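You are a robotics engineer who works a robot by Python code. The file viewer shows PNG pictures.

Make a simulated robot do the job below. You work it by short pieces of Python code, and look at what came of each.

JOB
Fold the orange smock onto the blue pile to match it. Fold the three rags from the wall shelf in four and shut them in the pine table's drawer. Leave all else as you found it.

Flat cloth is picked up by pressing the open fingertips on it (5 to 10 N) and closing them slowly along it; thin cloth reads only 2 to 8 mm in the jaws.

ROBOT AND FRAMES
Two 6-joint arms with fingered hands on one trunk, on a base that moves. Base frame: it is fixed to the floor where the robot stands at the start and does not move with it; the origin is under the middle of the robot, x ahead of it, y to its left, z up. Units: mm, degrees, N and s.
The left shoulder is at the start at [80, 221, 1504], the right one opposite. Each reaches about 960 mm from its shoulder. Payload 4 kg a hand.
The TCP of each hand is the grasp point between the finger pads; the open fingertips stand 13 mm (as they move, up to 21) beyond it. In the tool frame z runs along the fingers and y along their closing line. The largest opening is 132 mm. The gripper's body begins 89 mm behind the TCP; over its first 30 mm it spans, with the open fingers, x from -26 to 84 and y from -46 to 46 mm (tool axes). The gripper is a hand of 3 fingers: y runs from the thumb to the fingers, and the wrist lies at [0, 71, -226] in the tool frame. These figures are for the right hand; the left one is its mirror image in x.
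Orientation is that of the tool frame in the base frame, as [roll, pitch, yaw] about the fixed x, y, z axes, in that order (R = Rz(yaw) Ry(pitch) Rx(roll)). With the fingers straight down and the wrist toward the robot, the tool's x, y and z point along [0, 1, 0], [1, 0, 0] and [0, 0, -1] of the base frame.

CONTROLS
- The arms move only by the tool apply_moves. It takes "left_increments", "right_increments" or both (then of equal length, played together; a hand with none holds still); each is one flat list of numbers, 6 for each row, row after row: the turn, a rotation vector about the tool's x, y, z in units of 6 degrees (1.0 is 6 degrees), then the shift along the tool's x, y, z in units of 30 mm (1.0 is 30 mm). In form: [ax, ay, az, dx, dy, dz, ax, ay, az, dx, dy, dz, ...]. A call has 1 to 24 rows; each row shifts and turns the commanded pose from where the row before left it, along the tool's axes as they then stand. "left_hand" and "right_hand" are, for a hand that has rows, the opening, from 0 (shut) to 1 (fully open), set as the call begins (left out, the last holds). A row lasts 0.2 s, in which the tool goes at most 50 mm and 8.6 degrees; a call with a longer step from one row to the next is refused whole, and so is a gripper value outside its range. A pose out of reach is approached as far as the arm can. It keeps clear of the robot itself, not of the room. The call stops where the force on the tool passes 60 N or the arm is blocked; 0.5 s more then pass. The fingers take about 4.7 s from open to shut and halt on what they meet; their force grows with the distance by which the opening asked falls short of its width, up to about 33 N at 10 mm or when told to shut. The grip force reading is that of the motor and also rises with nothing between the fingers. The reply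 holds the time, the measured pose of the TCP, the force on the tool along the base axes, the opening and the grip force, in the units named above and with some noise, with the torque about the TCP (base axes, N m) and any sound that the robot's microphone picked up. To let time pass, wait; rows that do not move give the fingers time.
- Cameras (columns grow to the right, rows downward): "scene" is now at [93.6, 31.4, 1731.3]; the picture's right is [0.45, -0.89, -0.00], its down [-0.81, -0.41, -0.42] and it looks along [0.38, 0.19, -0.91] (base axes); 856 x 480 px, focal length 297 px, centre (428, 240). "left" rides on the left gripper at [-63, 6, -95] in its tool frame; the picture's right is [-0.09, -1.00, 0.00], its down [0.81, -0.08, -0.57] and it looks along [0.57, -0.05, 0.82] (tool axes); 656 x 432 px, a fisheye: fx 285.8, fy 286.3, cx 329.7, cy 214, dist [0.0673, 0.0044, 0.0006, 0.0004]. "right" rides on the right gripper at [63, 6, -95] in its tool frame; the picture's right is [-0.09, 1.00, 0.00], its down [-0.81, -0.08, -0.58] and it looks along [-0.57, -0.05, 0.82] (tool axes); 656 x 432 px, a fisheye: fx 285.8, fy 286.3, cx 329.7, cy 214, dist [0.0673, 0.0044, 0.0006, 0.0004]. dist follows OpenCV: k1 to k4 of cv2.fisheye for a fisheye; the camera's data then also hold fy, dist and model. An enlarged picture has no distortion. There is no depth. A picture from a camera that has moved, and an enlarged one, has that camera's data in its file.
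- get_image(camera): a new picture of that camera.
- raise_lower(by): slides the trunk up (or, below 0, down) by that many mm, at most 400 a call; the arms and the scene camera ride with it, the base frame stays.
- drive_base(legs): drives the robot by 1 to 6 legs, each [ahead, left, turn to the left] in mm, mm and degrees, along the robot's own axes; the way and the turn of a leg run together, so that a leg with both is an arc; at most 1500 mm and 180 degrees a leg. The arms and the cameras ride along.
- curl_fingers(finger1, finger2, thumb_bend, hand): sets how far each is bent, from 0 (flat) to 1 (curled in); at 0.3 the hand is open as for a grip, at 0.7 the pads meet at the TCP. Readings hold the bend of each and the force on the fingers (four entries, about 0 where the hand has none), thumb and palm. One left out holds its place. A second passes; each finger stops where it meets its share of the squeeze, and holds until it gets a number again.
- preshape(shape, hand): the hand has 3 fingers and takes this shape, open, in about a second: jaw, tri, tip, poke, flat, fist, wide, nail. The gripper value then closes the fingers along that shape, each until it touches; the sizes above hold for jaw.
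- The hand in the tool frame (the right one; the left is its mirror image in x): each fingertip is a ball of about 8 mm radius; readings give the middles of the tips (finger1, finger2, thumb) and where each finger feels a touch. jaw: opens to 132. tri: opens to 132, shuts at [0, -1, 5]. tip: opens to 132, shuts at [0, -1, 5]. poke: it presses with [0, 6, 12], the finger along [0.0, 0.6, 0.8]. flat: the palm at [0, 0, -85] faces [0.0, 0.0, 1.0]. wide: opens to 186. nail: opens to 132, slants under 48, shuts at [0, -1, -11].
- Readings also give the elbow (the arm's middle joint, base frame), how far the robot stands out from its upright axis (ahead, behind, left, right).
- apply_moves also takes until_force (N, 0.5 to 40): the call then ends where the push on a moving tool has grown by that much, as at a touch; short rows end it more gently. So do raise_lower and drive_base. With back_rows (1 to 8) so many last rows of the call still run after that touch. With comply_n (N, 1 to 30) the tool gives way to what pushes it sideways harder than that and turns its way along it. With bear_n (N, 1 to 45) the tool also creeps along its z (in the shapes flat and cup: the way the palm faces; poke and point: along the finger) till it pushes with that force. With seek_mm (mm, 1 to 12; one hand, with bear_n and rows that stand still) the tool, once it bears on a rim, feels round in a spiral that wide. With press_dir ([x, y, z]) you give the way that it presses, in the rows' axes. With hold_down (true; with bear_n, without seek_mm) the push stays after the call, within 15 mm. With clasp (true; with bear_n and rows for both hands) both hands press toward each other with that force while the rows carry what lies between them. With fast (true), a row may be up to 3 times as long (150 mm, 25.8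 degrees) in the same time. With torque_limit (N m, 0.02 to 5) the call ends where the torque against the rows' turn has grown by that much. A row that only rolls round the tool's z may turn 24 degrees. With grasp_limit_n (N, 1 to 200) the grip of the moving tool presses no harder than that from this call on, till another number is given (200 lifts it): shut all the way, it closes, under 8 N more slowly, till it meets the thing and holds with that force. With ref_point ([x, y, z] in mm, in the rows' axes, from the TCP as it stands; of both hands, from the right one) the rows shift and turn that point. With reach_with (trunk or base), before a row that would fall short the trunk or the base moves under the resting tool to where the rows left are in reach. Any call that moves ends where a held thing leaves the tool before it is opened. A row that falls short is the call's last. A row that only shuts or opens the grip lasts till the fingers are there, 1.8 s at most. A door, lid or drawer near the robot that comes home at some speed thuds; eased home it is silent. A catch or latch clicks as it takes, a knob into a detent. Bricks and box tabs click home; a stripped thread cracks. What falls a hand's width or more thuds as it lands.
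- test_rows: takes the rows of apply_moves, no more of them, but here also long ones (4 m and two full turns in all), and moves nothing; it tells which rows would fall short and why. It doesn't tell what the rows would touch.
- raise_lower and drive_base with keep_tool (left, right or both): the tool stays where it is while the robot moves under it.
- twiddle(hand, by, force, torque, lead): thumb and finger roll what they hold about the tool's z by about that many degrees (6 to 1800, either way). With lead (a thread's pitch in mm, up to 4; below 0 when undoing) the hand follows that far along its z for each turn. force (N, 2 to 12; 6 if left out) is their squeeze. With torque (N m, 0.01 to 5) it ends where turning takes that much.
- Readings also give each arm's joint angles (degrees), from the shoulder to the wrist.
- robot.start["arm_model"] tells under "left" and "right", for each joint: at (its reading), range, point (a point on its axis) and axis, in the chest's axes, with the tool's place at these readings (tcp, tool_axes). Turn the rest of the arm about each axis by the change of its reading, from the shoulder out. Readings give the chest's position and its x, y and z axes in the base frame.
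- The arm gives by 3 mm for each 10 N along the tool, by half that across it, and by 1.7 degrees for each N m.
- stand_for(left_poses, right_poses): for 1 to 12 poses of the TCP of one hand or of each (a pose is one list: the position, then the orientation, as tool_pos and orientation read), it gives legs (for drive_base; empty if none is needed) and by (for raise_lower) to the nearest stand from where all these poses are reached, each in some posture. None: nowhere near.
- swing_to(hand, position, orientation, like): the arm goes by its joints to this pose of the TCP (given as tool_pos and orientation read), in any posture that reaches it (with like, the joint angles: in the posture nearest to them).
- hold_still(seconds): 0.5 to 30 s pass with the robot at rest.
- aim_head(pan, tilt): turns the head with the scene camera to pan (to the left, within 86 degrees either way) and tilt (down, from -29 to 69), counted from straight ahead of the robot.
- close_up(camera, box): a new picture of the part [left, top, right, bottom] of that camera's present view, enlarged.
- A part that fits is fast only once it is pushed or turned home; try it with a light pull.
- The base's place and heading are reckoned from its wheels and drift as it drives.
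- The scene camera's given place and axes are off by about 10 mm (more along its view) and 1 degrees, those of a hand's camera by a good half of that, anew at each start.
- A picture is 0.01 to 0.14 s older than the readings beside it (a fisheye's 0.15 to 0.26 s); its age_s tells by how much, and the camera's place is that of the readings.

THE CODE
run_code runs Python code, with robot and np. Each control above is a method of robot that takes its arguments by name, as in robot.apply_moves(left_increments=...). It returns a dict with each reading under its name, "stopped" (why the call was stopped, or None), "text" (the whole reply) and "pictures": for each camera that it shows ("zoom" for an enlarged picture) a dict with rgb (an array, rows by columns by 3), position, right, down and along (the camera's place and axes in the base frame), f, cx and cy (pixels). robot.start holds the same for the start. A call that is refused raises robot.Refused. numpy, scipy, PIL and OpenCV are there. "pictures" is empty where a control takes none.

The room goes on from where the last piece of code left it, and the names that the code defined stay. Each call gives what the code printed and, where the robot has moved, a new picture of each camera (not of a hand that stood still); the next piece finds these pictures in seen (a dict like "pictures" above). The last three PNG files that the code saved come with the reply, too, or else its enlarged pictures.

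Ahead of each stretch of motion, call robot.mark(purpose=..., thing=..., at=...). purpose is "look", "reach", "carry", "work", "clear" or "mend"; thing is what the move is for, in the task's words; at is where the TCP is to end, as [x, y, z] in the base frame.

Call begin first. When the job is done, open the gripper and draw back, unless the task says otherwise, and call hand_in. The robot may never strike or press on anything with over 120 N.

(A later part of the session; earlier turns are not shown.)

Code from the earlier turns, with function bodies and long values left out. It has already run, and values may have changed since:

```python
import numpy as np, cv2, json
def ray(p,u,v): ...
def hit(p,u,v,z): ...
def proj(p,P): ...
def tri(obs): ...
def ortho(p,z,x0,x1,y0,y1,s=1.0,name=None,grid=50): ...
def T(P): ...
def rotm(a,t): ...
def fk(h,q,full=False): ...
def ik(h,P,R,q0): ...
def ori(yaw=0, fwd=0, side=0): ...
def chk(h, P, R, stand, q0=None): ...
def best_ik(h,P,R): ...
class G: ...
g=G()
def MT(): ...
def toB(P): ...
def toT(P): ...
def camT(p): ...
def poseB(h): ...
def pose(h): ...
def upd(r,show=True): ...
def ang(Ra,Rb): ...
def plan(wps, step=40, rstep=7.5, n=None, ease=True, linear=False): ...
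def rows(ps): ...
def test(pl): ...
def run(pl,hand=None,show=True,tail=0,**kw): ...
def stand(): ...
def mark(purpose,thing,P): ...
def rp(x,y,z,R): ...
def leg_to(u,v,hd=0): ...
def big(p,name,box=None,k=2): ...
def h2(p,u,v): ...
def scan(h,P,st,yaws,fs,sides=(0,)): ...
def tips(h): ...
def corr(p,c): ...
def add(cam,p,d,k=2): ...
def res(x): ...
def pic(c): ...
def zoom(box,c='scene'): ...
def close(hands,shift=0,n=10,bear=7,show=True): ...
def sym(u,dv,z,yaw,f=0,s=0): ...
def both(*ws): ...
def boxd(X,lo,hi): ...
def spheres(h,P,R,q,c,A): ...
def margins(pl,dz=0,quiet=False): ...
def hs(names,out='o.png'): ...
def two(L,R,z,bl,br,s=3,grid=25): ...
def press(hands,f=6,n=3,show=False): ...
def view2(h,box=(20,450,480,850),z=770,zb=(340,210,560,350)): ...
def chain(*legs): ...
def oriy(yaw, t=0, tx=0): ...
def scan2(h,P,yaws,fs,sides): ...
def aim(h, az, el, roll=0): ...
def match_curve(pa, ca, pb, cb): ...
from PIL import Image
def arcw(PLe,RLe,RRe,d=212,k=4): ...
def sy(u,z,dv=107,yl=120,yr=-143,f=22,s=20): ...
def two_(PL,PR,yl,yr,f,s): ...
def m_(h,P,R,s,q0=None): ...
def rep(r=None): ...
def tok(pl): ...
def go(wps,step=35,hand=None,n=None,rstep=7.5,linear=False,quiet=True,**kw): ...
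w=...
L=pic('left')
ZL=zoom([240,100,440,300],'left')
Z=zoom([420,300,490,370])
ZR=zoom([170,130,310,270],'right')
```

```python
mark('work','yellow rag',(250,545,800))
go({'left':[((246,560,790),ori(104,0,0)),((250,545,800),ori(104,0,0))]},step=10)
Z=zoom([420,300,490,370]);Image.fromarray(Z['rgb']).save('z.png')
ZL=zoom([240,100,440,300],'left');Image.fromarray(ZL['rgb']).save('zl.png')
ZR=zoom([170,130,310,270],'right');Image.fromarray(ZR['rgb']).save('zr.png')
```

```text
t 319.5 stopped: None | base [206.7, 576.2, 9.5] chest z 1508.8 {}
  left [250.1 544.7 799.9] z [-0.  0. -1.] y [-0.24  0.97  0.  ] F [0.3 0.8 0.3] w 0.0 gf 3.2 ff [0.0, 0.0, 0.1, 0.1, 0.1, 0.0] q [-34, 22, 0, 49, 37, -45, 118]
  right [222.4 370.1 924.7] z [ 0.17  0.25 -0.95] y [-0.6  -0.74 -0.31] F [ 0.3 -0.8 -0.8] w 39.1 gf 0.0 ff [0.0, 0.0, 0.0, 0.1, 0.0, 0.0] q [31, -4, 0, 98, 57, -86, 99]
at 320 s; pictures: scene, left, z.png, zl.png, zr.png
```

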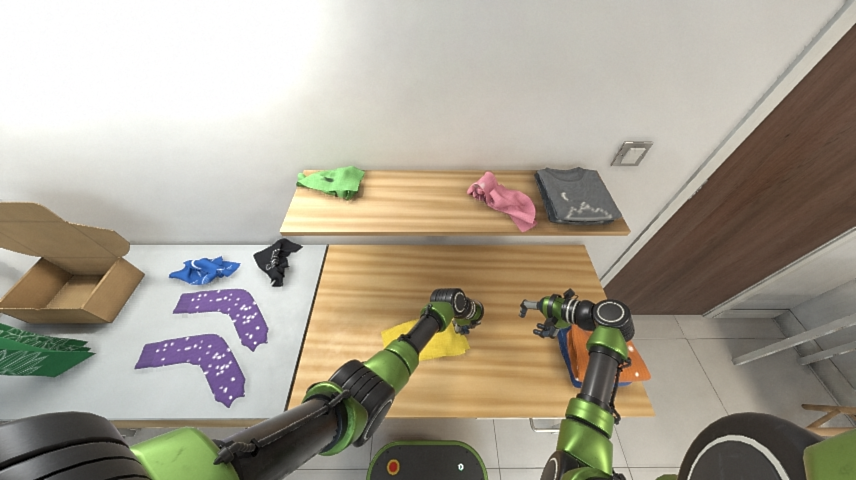

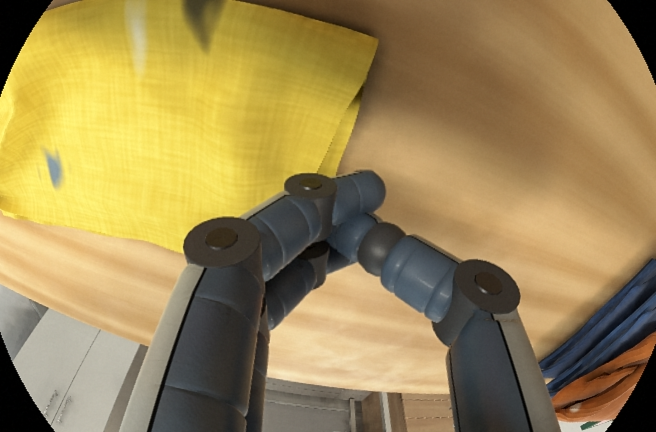

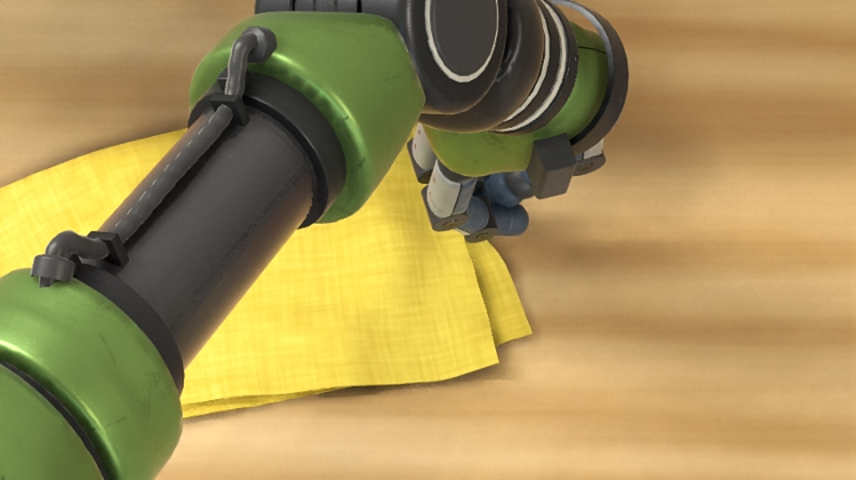

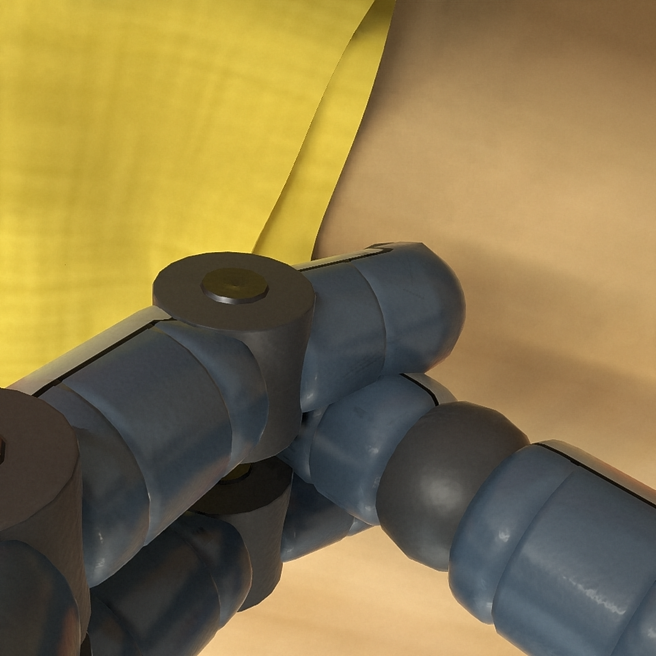

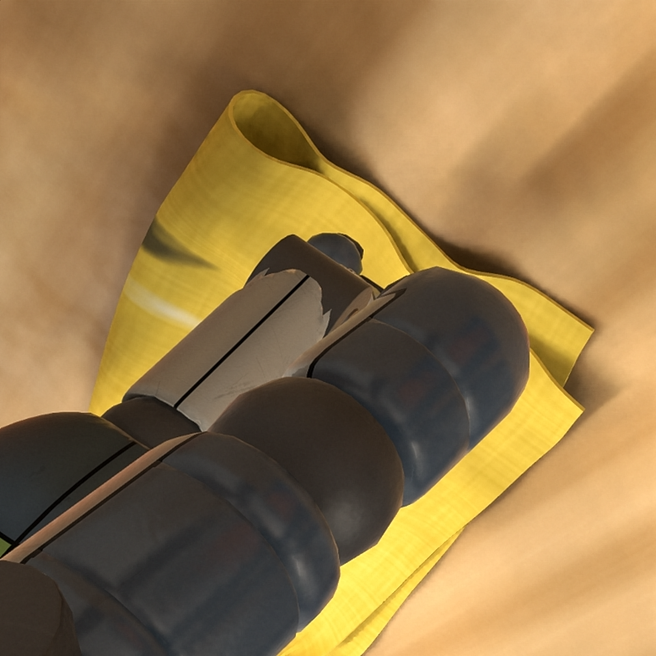

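```python
mark('mend','yellow rag',(244,580,779))
go({'left':[((245,578,795),ori(104,0,0))]},n=8,hand=0.30)
print(tips('left'))
L=pic('left');ortho(L,764,170,330,500,640,5,'o.png',20)
```

```text
t 321.6 stopped: None | base [206.7, 576.2, 9.5] chest z 1508.8 {}
  left [244.7 577.8 794.8] z [ 0.  0. -1.] y [-0.24  0.97  0.  ] F [0.2 0.5 0.6] w 41.8 gf 0.0 ff [0.0, 0.0, 0.1, 0.1, 0.0, 0.1] q [-31, 17, 0, 55, 38, -48, 116]
  right [222.3 370.2 924.7] z [ 0.17  0.25 -0.95] y [-0.6  -0.74 -0.31] F [ 0.3 -0.7 -0.6] w 39.1 gf 0.1 ff [0.0, 0.0, 0.0, 0.0, 0.1, 0.0] q [31, -4, 0, 98, 57, -86, 99]
[[249.75805132 607.78648794 789.52130108]
 [225.77571526 602.27816813 790.47836448]
 [251.71297637 548.26966206 791.19930735]]
at 322 s; pictures: scene, left, o.png
```

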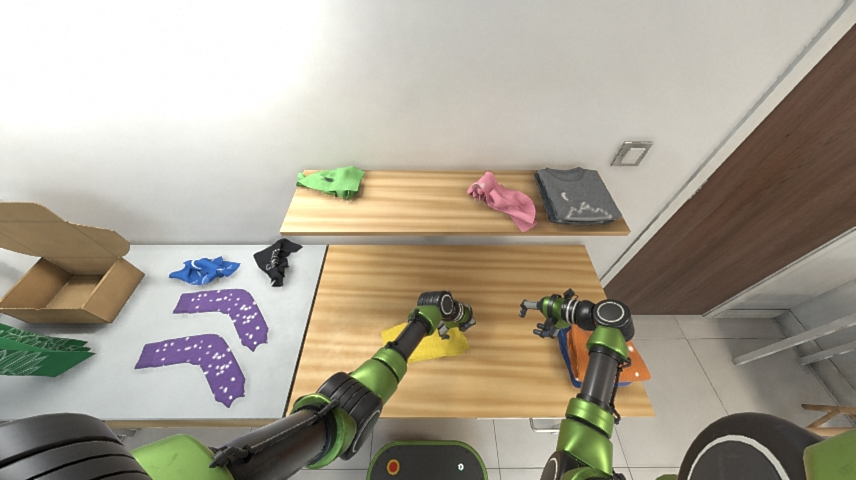

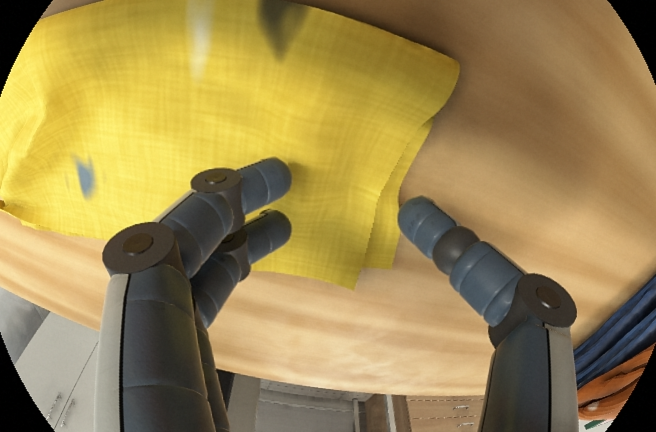

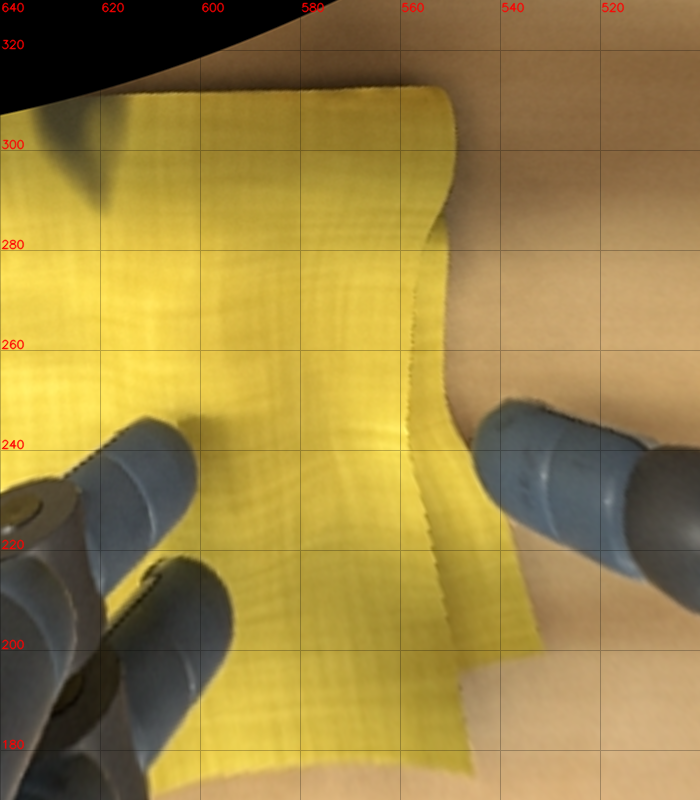

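```python
go({'left':[((243,587,779),ori(104,0,0))]},n=3,show=False)
r=press(['left'],f=7,show=True)
r=close(['left'],shift=18,n=12,bear=8)
print(tips('left'))
ZL=zoom([240,100,440,300],'left');Image.fromarray(ZL['rgb']).save('zl.png')
ZR=zoom([150,130,310,290],'right');Image.fromarray(ZR['rgb']).save('zr.png')
```

```text
t 323.8 stopped: None | base [206.7, 576.2, 9.5] chest z 1509.0 {}
  left [244.3 586.6 775.5] z [ 0.  0. -1.] y [-0.25  0.97  0.  ] F [-0.5  1.7  9.2] w 31.4 gf 0.7 ff [0.0, 0.0, 0.0, 0.0, 0.0, 0.1] q [-30, 19, 0, 49, 40, -45, 111]
  right [221.5 370.6 925. ] z [ 0.17  0.25 -0.95] y [-0.6  -0.74 -0.31] F [ 0.3 -0.5 -0.7] w 39.1 gf 0.2 ff [0.0, 0.1, 0.0, 0.0, 0.0, 0.1] q [31, -4, 0, 98, 57, -86, 99]
t 326.5 stopped: None | base [206.7, 576.2, 9.5] chest z 1508.8 {}
  left [249.5 569.8 772.3] z [ 0.  0. -1.] y [-0.25  0.97  0.  ] F [-0.9  2.5  8.1] w 14.2 gf 32.5 ff [0.1, 0.0, 0.0, 0.0, 0.0, 0.0] q [-32, 22, 0, 44, 41, -42, 110]
  right [222.  370.5 924.8] z [ 0.17  0.25 -0.95] y [-0.6  -0.74 -0.31] F [ 0.  -0.4 -0.9] w 39.1 gf 0.1 ff [0.0, 0.0, 0.0, 0.0, 0.0, 0.0] q [31, -4, 0, 98, 57, -86, 99]
[[259.26167573 580.50597397 770.05621694]
 [236.06692904 574.73968434 770.17296338]
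 [251.31838435 564.56482867 773.19213922]]
at 327 s; pictures: scene, left, zl.png, zr.png
```

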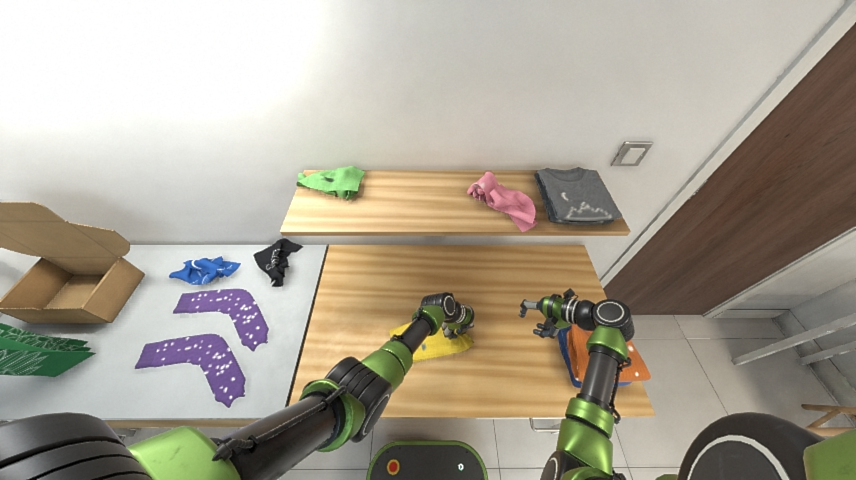

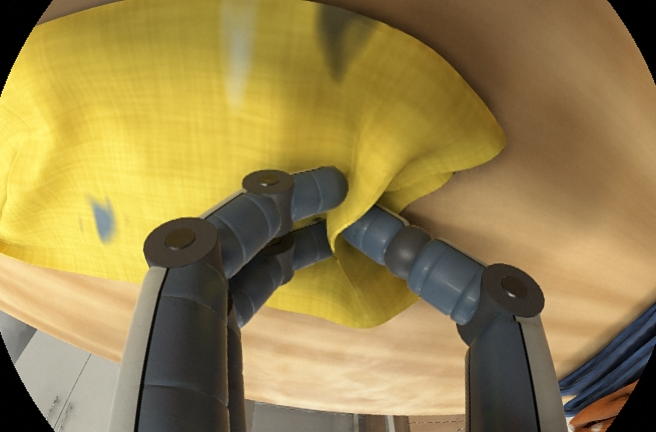

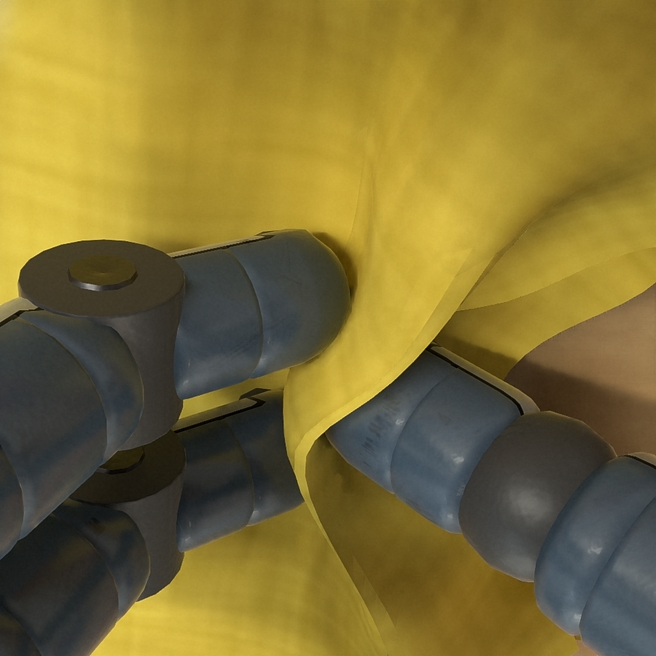

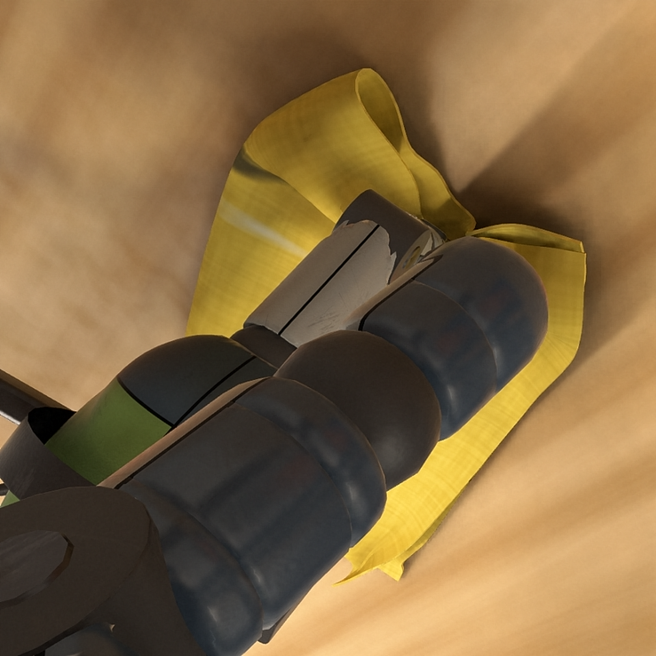

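```python
mark('work','yellow rag',(244,590,852))
go({'left':[((253,555,786),ori(104,0,0)),((261,520,796),ori(104,0,0)),((257,538,825),ori(104,2,-8)),((245,588,852),ori(104,5,-22))]},step=14,quiet=False)
Z=zoom([385,290,495,375]);Image.fromarray(Z['rgb']).save('z.png')
ZR=zoom([130,110,330,310],'right');Image.fromarray(ZR['rgb']).save('zr.png')
L=pic('left');ortho(L,764,130,330,560,800,4,'o.png',20)
```

```text
left margins [41, 41, 40, 35, 33, 40, 49, 55, 60, 63, 64, 62, 62] end q [-22, 7, 71, 65, -53, 97] shelf 99 table 37 dq 8
arm-arm 72
t 329.6 stopped: None | base [206.7, 576.2, 9.5] chest z 1508.8 {}
  left [243.6 589.  849.6] z [ 0.09 -0.38 -0.92] y [-0.23  0.89 -0.39] F [-0.4  0.8 -0.1] w 12.2 gf 33.0 ff [0.0, 0.0, 0.1, 0.1, 0.0, 0.1] q [-22, 6, 0, 72, 65, -53, 96]
  right [222.3 370.5 924.7] z [ 0.17  0.25 -0.95] y [-0.6  -0.74 -0.31] F [-0.1 -0.5 -0.8] w 39.1 gf 0.0 ff [0.0, 0.0, 0.1, 0.1, 0.0, 0.0] q [31, -4, 0, 98, 57, -86, 99]
at 330 s; pictures: scene, left, z.png, zr.png, o.png
```

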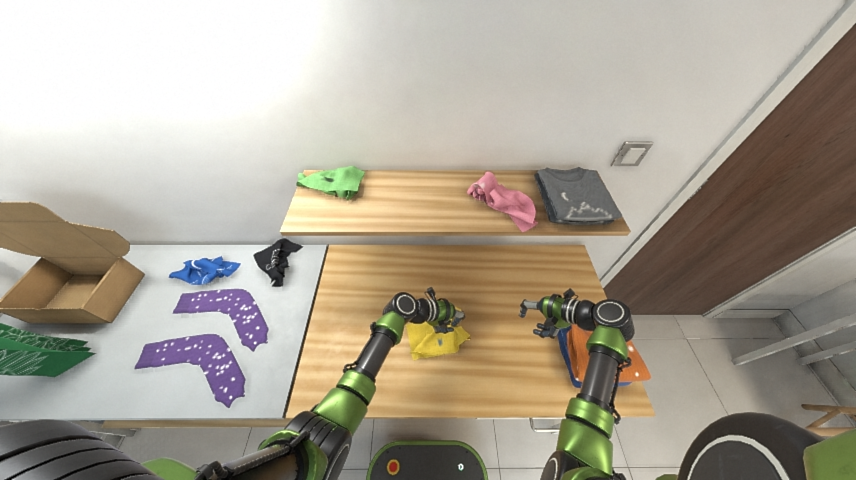

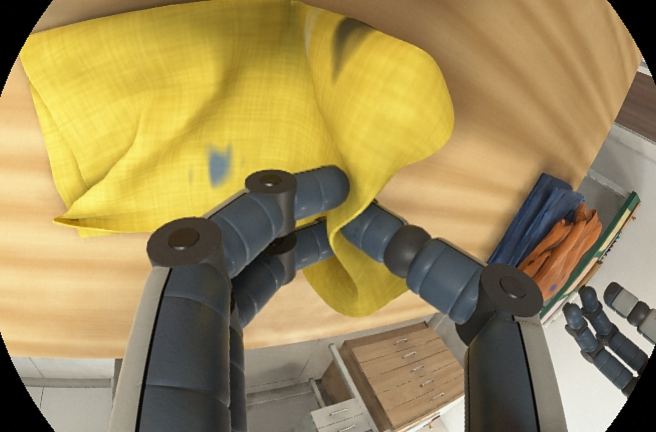

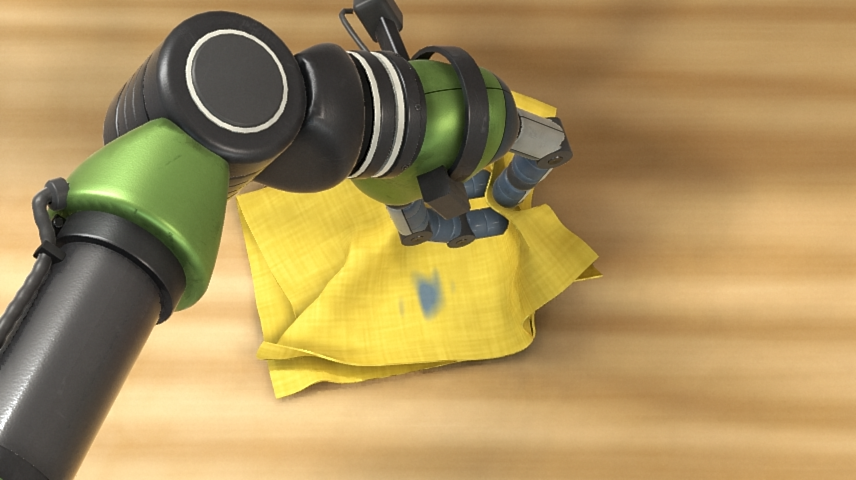

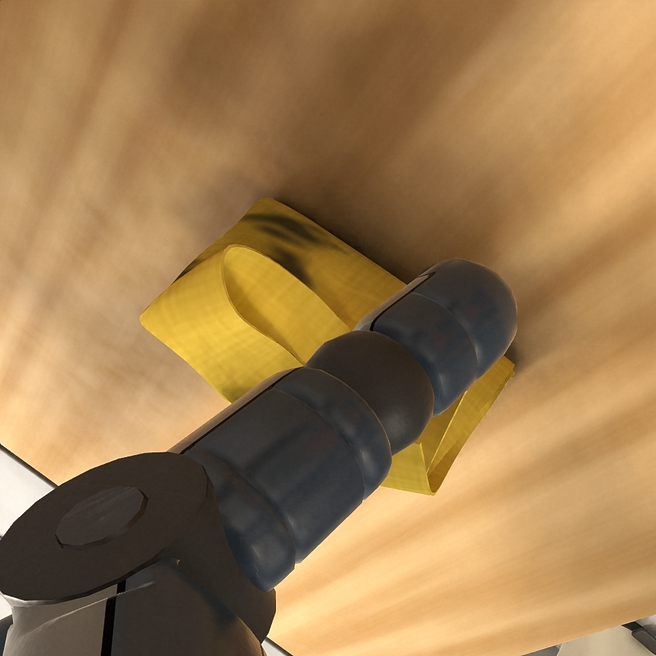

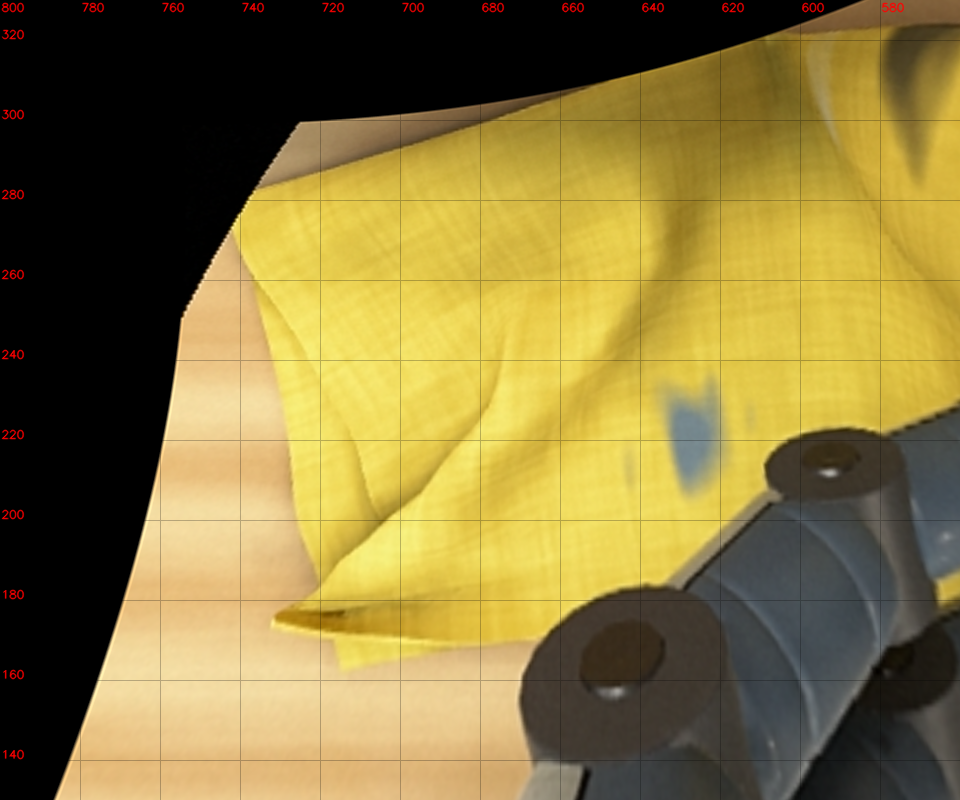

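```python
mark('work','yellow rag',(230,689,801))
go({'left':[((238,630,846),ori(104,7,-30)),((233,668,824),ori(104,9,-37)),((230,689,801),ori(104,10,-40))]},step=14,quiet=False)
Z=zoom([385,290,495,375]);Image.fromarray(Z['rgb']).save('z.png')
ZR=zoom([110,110,310,310],'right');Image.fromarray(ZR['rgb']).save('zr.png')
ortho(Z,770,130,350,540,800,3.5,'o.png',20)
```

```text
left margins [61, 60, 58, 56, 54, 52, 50, 48, 46, 45, 44] end q [0, 6, 52, 92, -71, 60] shelf 129 table 15 dq 4
arm-arm 144
t 332.7 stopped: None | base [206.7, 576.2, 9.5] chest z 1508.8 {}
  left [230.2 688.5 801. ] z [ 0.17 -0.63 -0.76] y [-0.24  0.72 -0.65] F [-0.6  0.9  0.2] w 12.2 gf 33.0 ff [0.0, 0.1, 0.1, 0.0, 0.0, 0.0] q [-1, 6, 0, 52, 91, -71, 61]
  right [222.4 370.7 924.8] z [ 0.17  0.25 -0.95] y [-0.6  -0.74 -0.31] F [ 0.2 -0.7 -1.1] w 39.1 gf 0.1 ff [0.0, 0.0, 0.1, 0.0, 0.1, 0.0] q [31, -4, 0, 98, 57, -86, 99]
at 333 s; pictures: scene, left, z.png, zr.png, o.png
```

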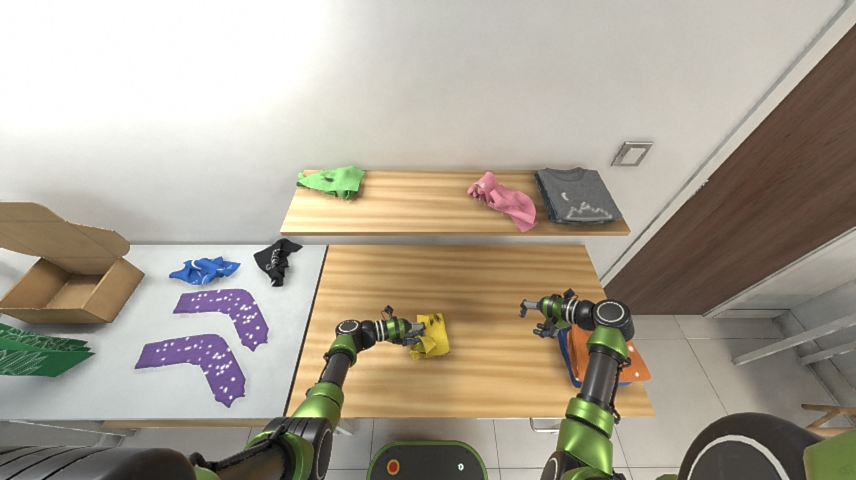

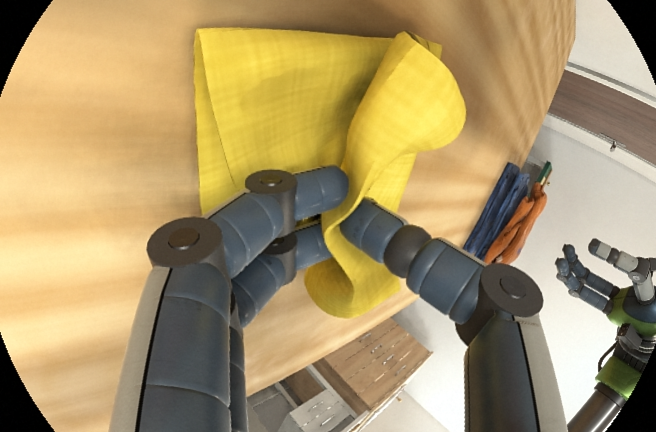

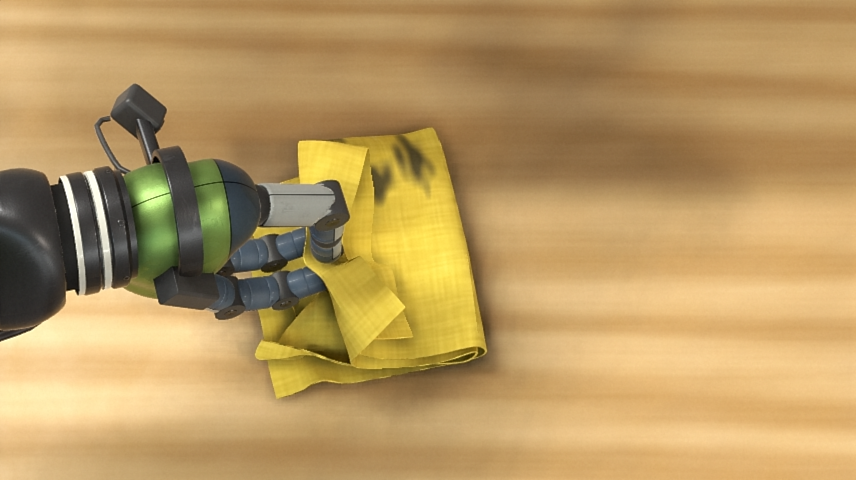

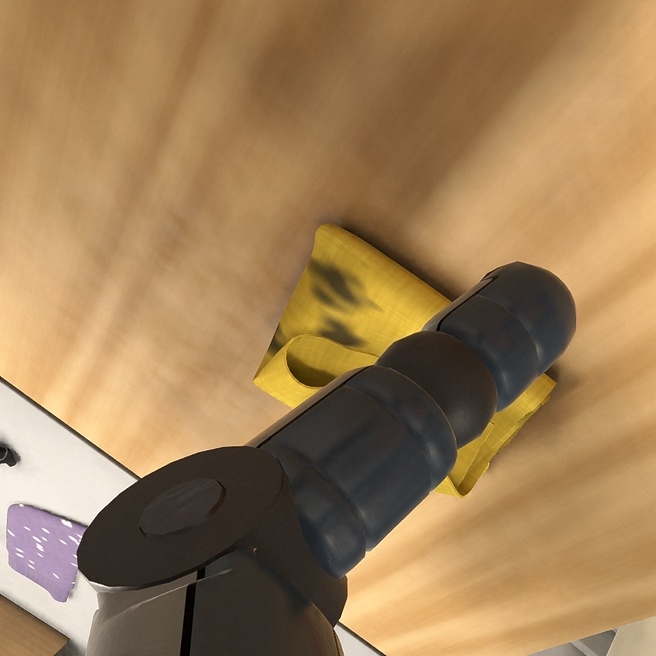

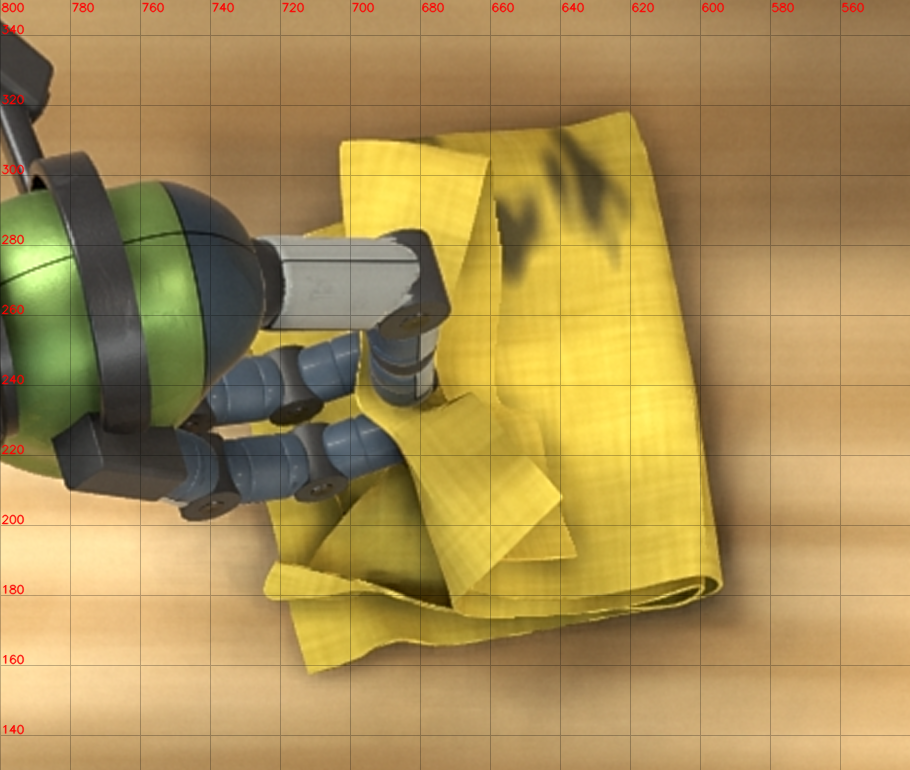

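```python
mark('clear','yellow rag',(205,775,860))
go({'left':[((228,694,812),ori(104,10,-40))]},n=5,hand=0.27,show=False)
go({'left':[((217,735,822),ori(104,10,-38)),((205,780,860),ori(104,8,-25))]},step=16)
Z=zoom([385,290,495,375]);
ortho(Z,770,130,350,540,800,3.5,'o.png',20)
ZR=zoom([110,110,310,310],'right');Image.fromarray(ZR['rgb']).save('zr.png')
```

```text
t 336.1 stopped: None | base [206.7, 576.2, 9.5] chest z 1508.8 {}
  left [204.9 779.6 860.3] z [ 0.14 -0.42 -0.9 ] y [-0.24  0.86 -0.44] F [-0.7  0.8 -0.2] w 35.9 gf 0.0 ff [0.1, 0.0, 0.0, 0.1, 0.1, 0.0] q [9, -6, 0, 85, 68, -78, 82]
  right [222.3 370.9 924.8] z [ 0.17  0.25 -0.95] y [-0.6  -0.74 -0.31] F [-0.1 -0.6 -1.3] w 39.1 gf 0.1 ff [0.0, 0.0, 0.1, 0.1, 0.0, 0.0] q [31, -4, 0, 98, 57, -86, 99]
at 336 s; pictures: scene, left, o.png, zr.png
```

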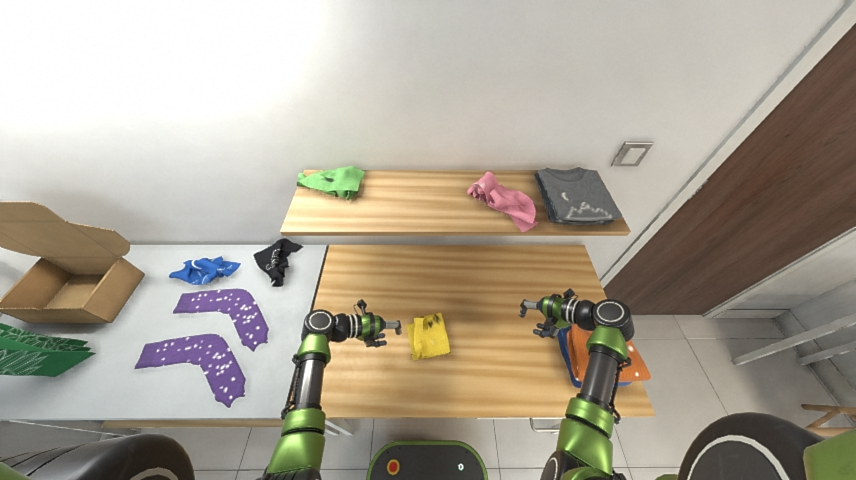

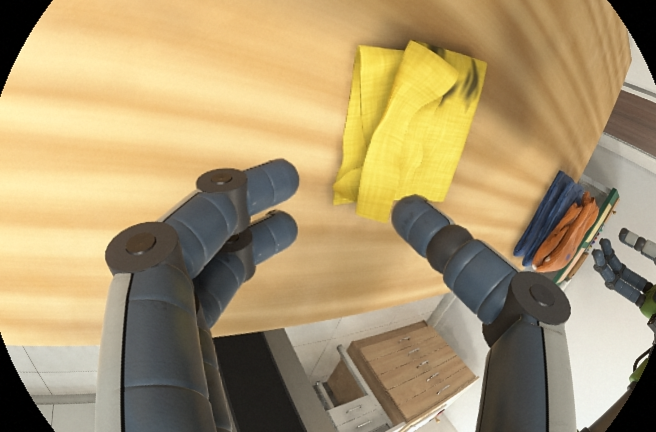

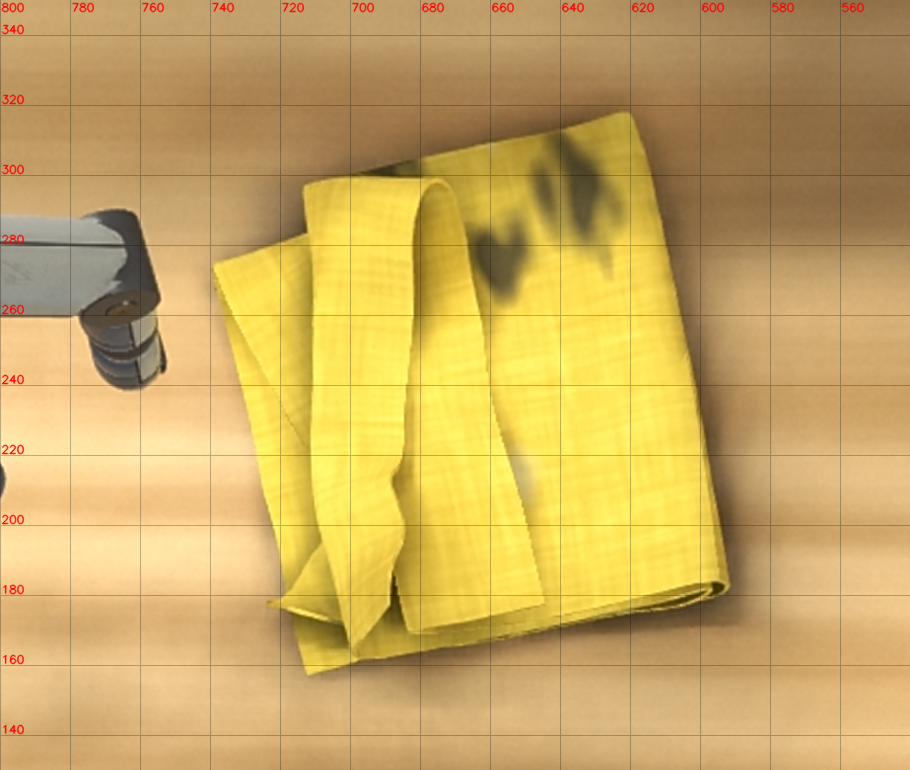

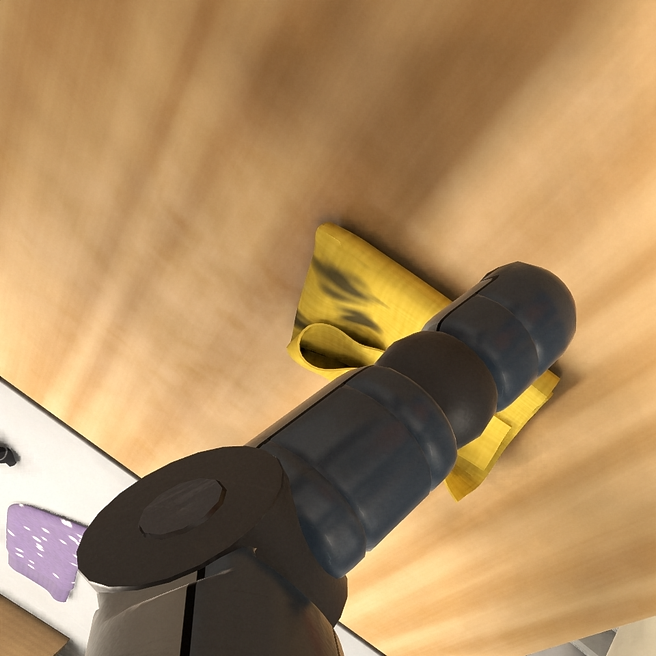

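```python
Z=zoom([398,308,462,366]);Image.fromarray(Z['rgb']).save('z.png')
ZL=zoom([315,30,505,230],'left');Image.fromarray(ZL['rgb']).save('zl.png')
ZR=zoom([190,165,295,270],'right');Image.fromarray(ZR['rgb']).save('zr.png')
```

```text
at 336 s; pictures: z.png, zl.png, zr.png
```

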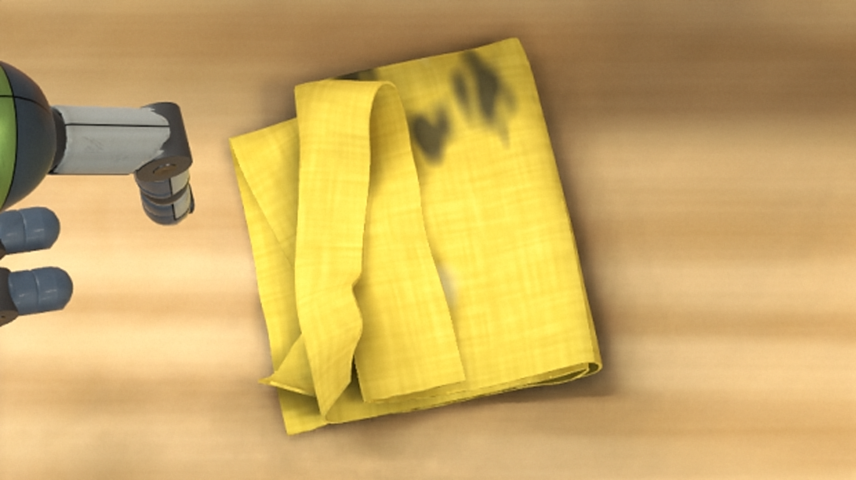

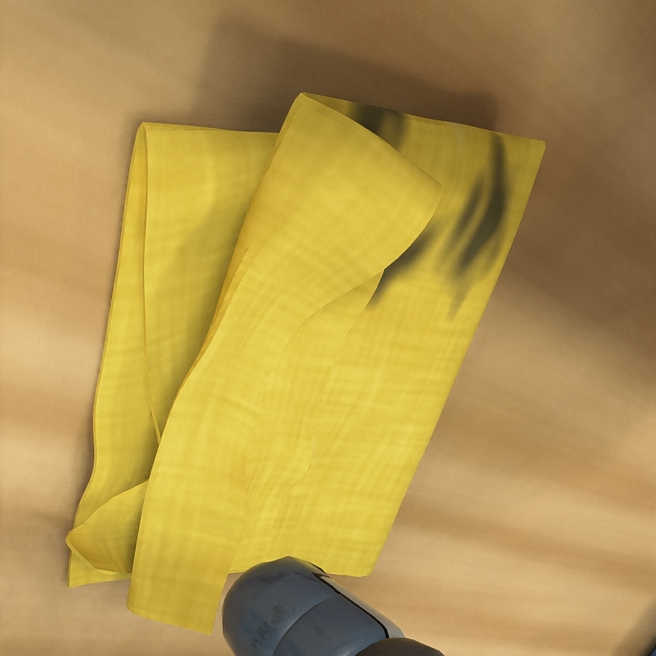

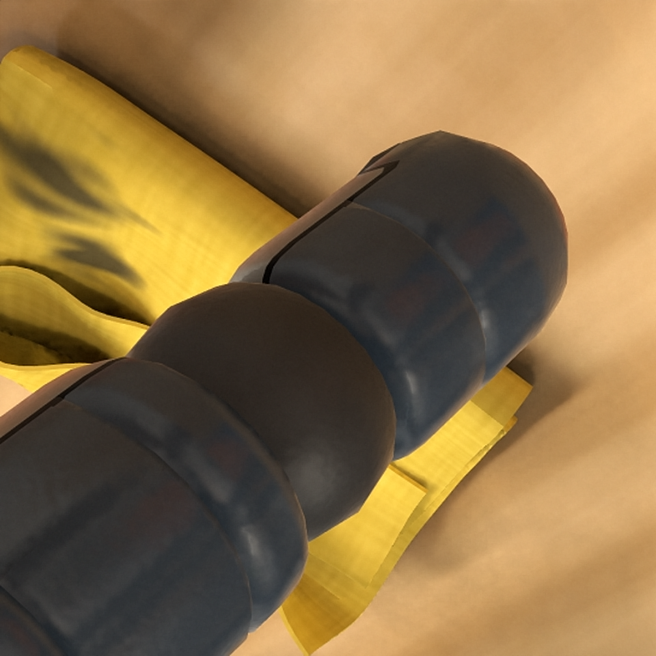

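```python
print('C',tri([(Z,466,381),(ZR,428,488)]))
print('D',tri([(Z,350,383),(ZL,211,633)]))
print('Dfold',tri([(Z,327,420),(ZL,128,606)]))
print('tube',tri([(Z,385,83),(ZL,440,190)]))
print('tubefold',tri([(Z,296,86),(ZL,302,94)]))
print('spine far',tri([(Z,517,38),(ZL,545,141)]))
print('spine near',tri([(Z,601,367),(ZL,372,575),(ZR,530,385)]))
print('B',tri([(Z,288,433),(ZL,69,586)]))
print('A',tri([(Z,260,381),(ZL,67,540)]))
```

```text
C (array([177.77490307, 644.20907875, 768.03643043]), [0.1457305200439603, 0.14573052004391118])
D (array([167.53580393, 688.12601631, 798.68671432]), [0.051396188889261014, 0.05139618888939064])
Dfold (array([161.02272573, 698.02054233, 772.80603729]), [1.0830364986508902, 1.0830364986508596])
tube (array([289.01007575, 675.47618268, 791.97557676]), [0.502183738974861, 0.5021837389748537])
tubefold (array([295.13382166, 712.3375823 , 775.5042026 ]), [0.6349384645014182, 0.6349384645013829])
spine far (array([317.66215938, 620.4465488 , 771.24835135]), [0.4498161962572606, 0.4498161962569588])
spine near (array([182.39022338, 590.09151852, 769.02976908]), [1.8380619622781624, 3.050645094534798, 3.0511147306508466])
B (array([159.95377318, 713.27569852, 760.63131635]), [0.9829253142558378, 0.9829253142558593])
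A (array([177.7824578 , 724.19311645, 766.50053149]), [0.7975472708803477, 0.7975472708804171])
at 336 s; pictures: none, as the robot has not moved
```

```python
mark('mend','yellow rag',(231,641,780))
go({'left':[((222,690,850),ori(104,2,-6)),((232,636,820),ori(104,0,0)),((231,639,786),ori(104,0,0))]},step=25,hand=0.225)
print(tips('left'))
ZL=zoom([230,70,490,330],'left');Image.fromarray(ZL['rgb']).save('zl.png')
```

```text
t 338.5 stopped: None | base [206.7, 576.2, 9.5] chest z 1508.8 {}
  left [229.9 638.9 786.5] z [ 0.  0. -1.] y [-0.24  0.97 -0.  ] F [0.3 0.1 0.7] w 29.3 gf 0.1 ff [0.0, 0.0, 0.0, 0.0, 0.0, 0.0] q [-25, 10, 0, 63, 39, -53, 110]
  right [222.3 370.4 924.7] z [ 0.17  0.25 -0.95] y [-0.6  -0.74 -0.31] F [ 0.1 -0.3 -0.9] w 39.1 gf 0.0 ff [0.1, 0.0, 0.0, 0.0, 0.0, 0.0] q [31, -4, 0, 98, 57, -86, 99]
[[236.1822057  664.17422782 781.22112655]
 [212.84399291 656.48543206 780.37836722]
 [235.61769618 616.1534643  782.70018032]]
at 338 s; pictures: scene, left, zl.png
```

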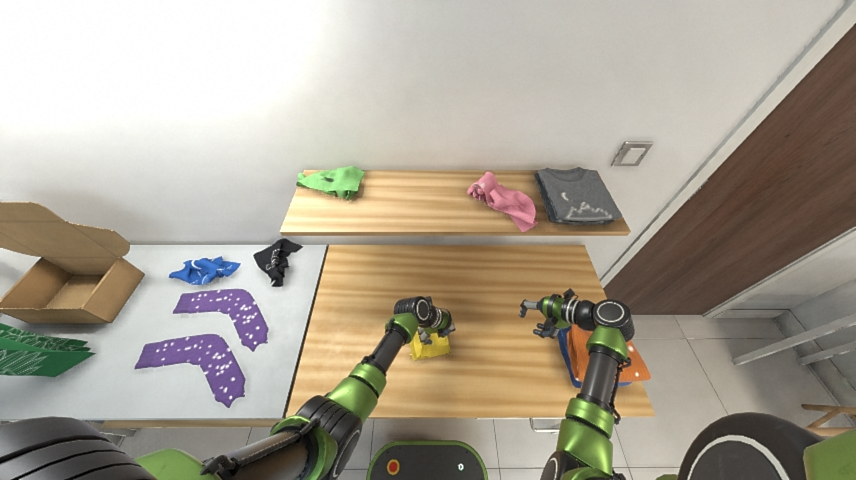

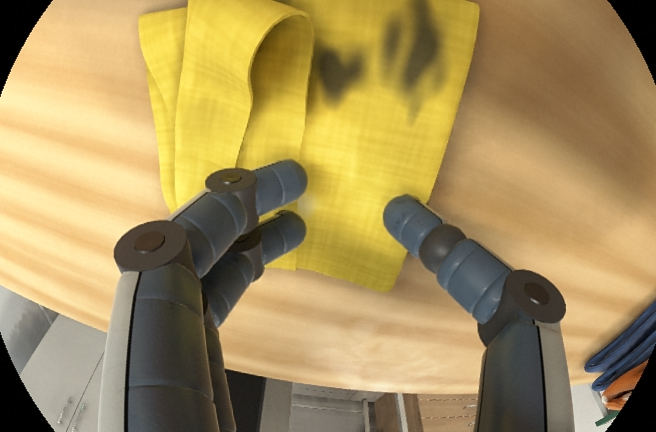

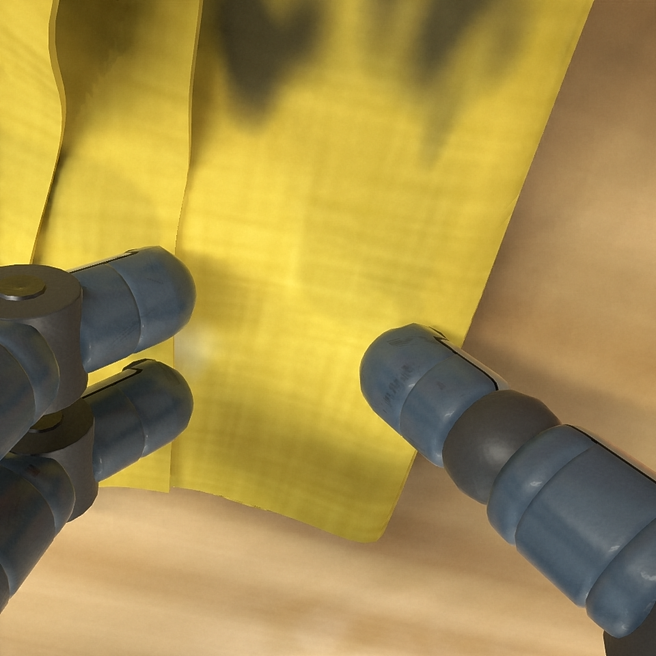

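```python
def spread(h,open_mm,shift,n,bear=4,m=None):
    Rr=np.zeros((n,6));m=m or n-1;Rr[:m,4]=shift/m/30
    return upd(robot.apply_moves(**{h+'_increments':Rr.ravel().tolist(),h+'_hand':open_mm/132},bear_n=bear))
go({'left':[((229,643,781),ori(104,0,0))]},n=2,show=False)
r=press(['left'],f=5,show=True)
spread('left',104,38,14)
print(tips('left'))
ZL=zoom([100,0,560,380],'left');Image.fromarray(ZL['rgb']).save('zl.png')
```

```text
t 341.2 stopped: None | base [206.7, 576.2, 9.5] chest z 1508.9 {}
  left [229.8 642.8 778.7] z [ 0. -0. -1.] y [-0.24  0.97 -0.  ] F [0.  0.9 4.5] w 29.6 gf 0.1 ff [0.0, 0.1, 0.1, 0.0, 0.0, 0.0] q [-25, 10, 0, 62, 40, -52, 108]
  right [222.2 370.6 924.7] z [ 0.17  0.25 -0.95] y [-0.6  -0.74 -0.31] F [ 0.  -0.5 -1.3] w 39.1 gf 0.0 ff [0.0, 0.1, 0.1, 0.0, 0.0, 0.0] q [31, -4, 0, 98, 57, -86, 99]
t 344.6 stopped: None | base [206.7, 576.2, 9.5] chest z 1508.8 {}
  left [220.3 679.4 778.5] z [-0.  0. -1.] y [-0.24  0.97  0.  ] F [ 0.4 -0.3  3.3] w 104.1 gf 0.1 ff [0.0, 0.0, 0.0, 0.0, 0.0, 0.0] q [-20, 7, 0, 66, 40, -55, 106]
  right [222.2 370.5 924.8] z [ 0.17  0.25 -0.95] y [-0.6  -0.74 -0.31] F [-0.1 -0.6 -1. ] w 39.1 gf 0.0 ff [0.0, 0.1, 0.0, 0.0, 0.1, 0.0] q [31, -4, 0, 98, 57, -86, 99]
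[[217.00144642 741.14785293 773.80594874]
 [193.38984806 735.82028822 773.50682186]
 [234.51518155 620.00743259 773.89336729]]
at 345 s; pictures: scene, left, zl.png
```

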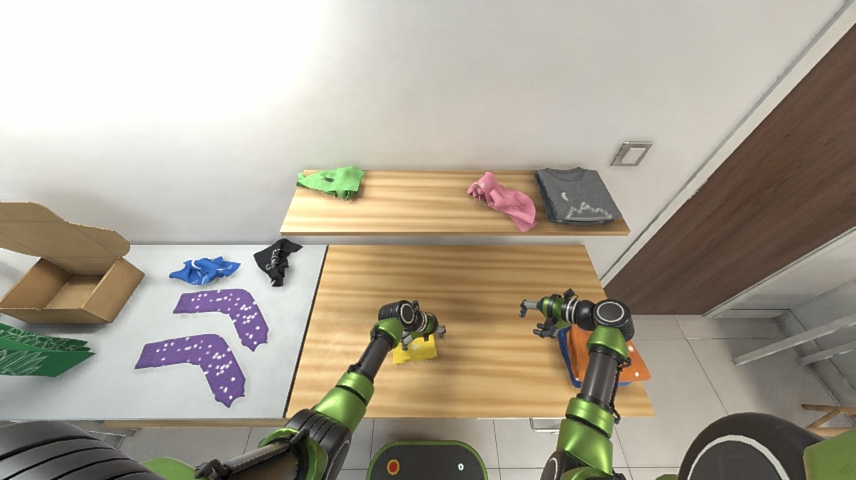

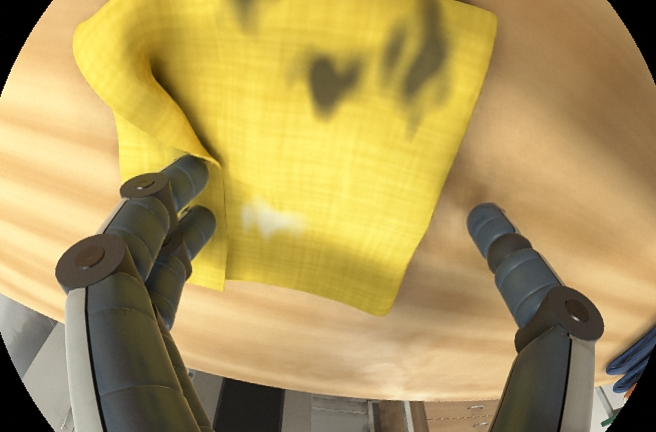

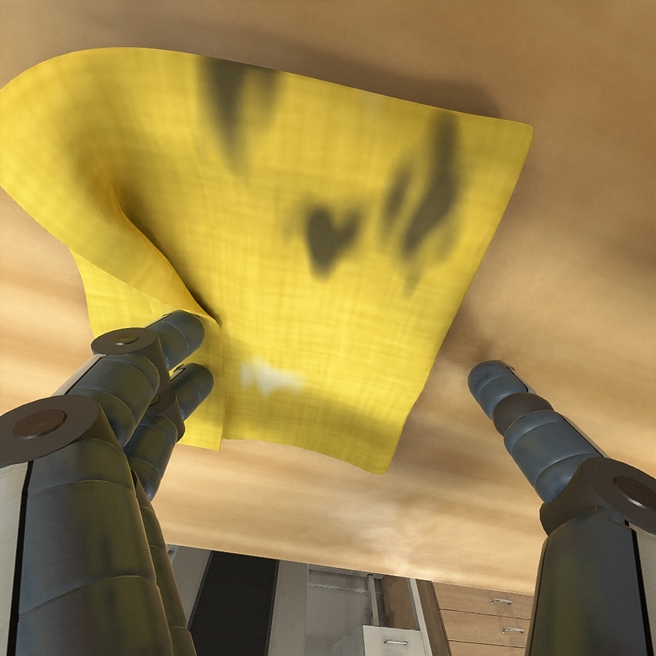

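```python
go({'left':[((218,690,795),ori(104,0,0)),((212,720,850),ori(104,2,-6))]},step=16)
Z=zoom([375,300,455,375]);
ortho(Z,770,120,350,580,840,3.5,'o.png',20)
ZL=zoom([200,0,560,300],'left');Image.fromarray(ZL['rgb']).save('zl.png')
ZR=zoom([130,150,290,310],'right');Image.fromarray(ZR['rgb']).save('zr.png')
```

```text
t 346.8 stopped: None | base [206.7, 576.2, 9.5] chest z 1508.8 {}
  left [212.1 720.2 848.6] z [ 0.03 -0.11 -0.99] y [-0.24  0.96 -0.11] F [ 0.   0.8 -0.2] w 102.0 gf 0.0 ff [0.0, 0.0, 0.0, 0.0, 0.0, 0.0] q [-12, -2, 0, 87, 45, -68, 104]
  right [222.3 370.6 924.8] z [ 0.17  0.25 -0.95] y [-0.6  -0.74 -0.31] F [-0.  -0.3 -1.5] w 39.1 gf 0.0 ff [0.0, 0.1, 0.0, 0.0, 0.0, 0.1] q [31, -4, 0, 98, 57, -86, 99]
at 347 s; pictures: scene, left, o.png, zl.png, zr.png
```

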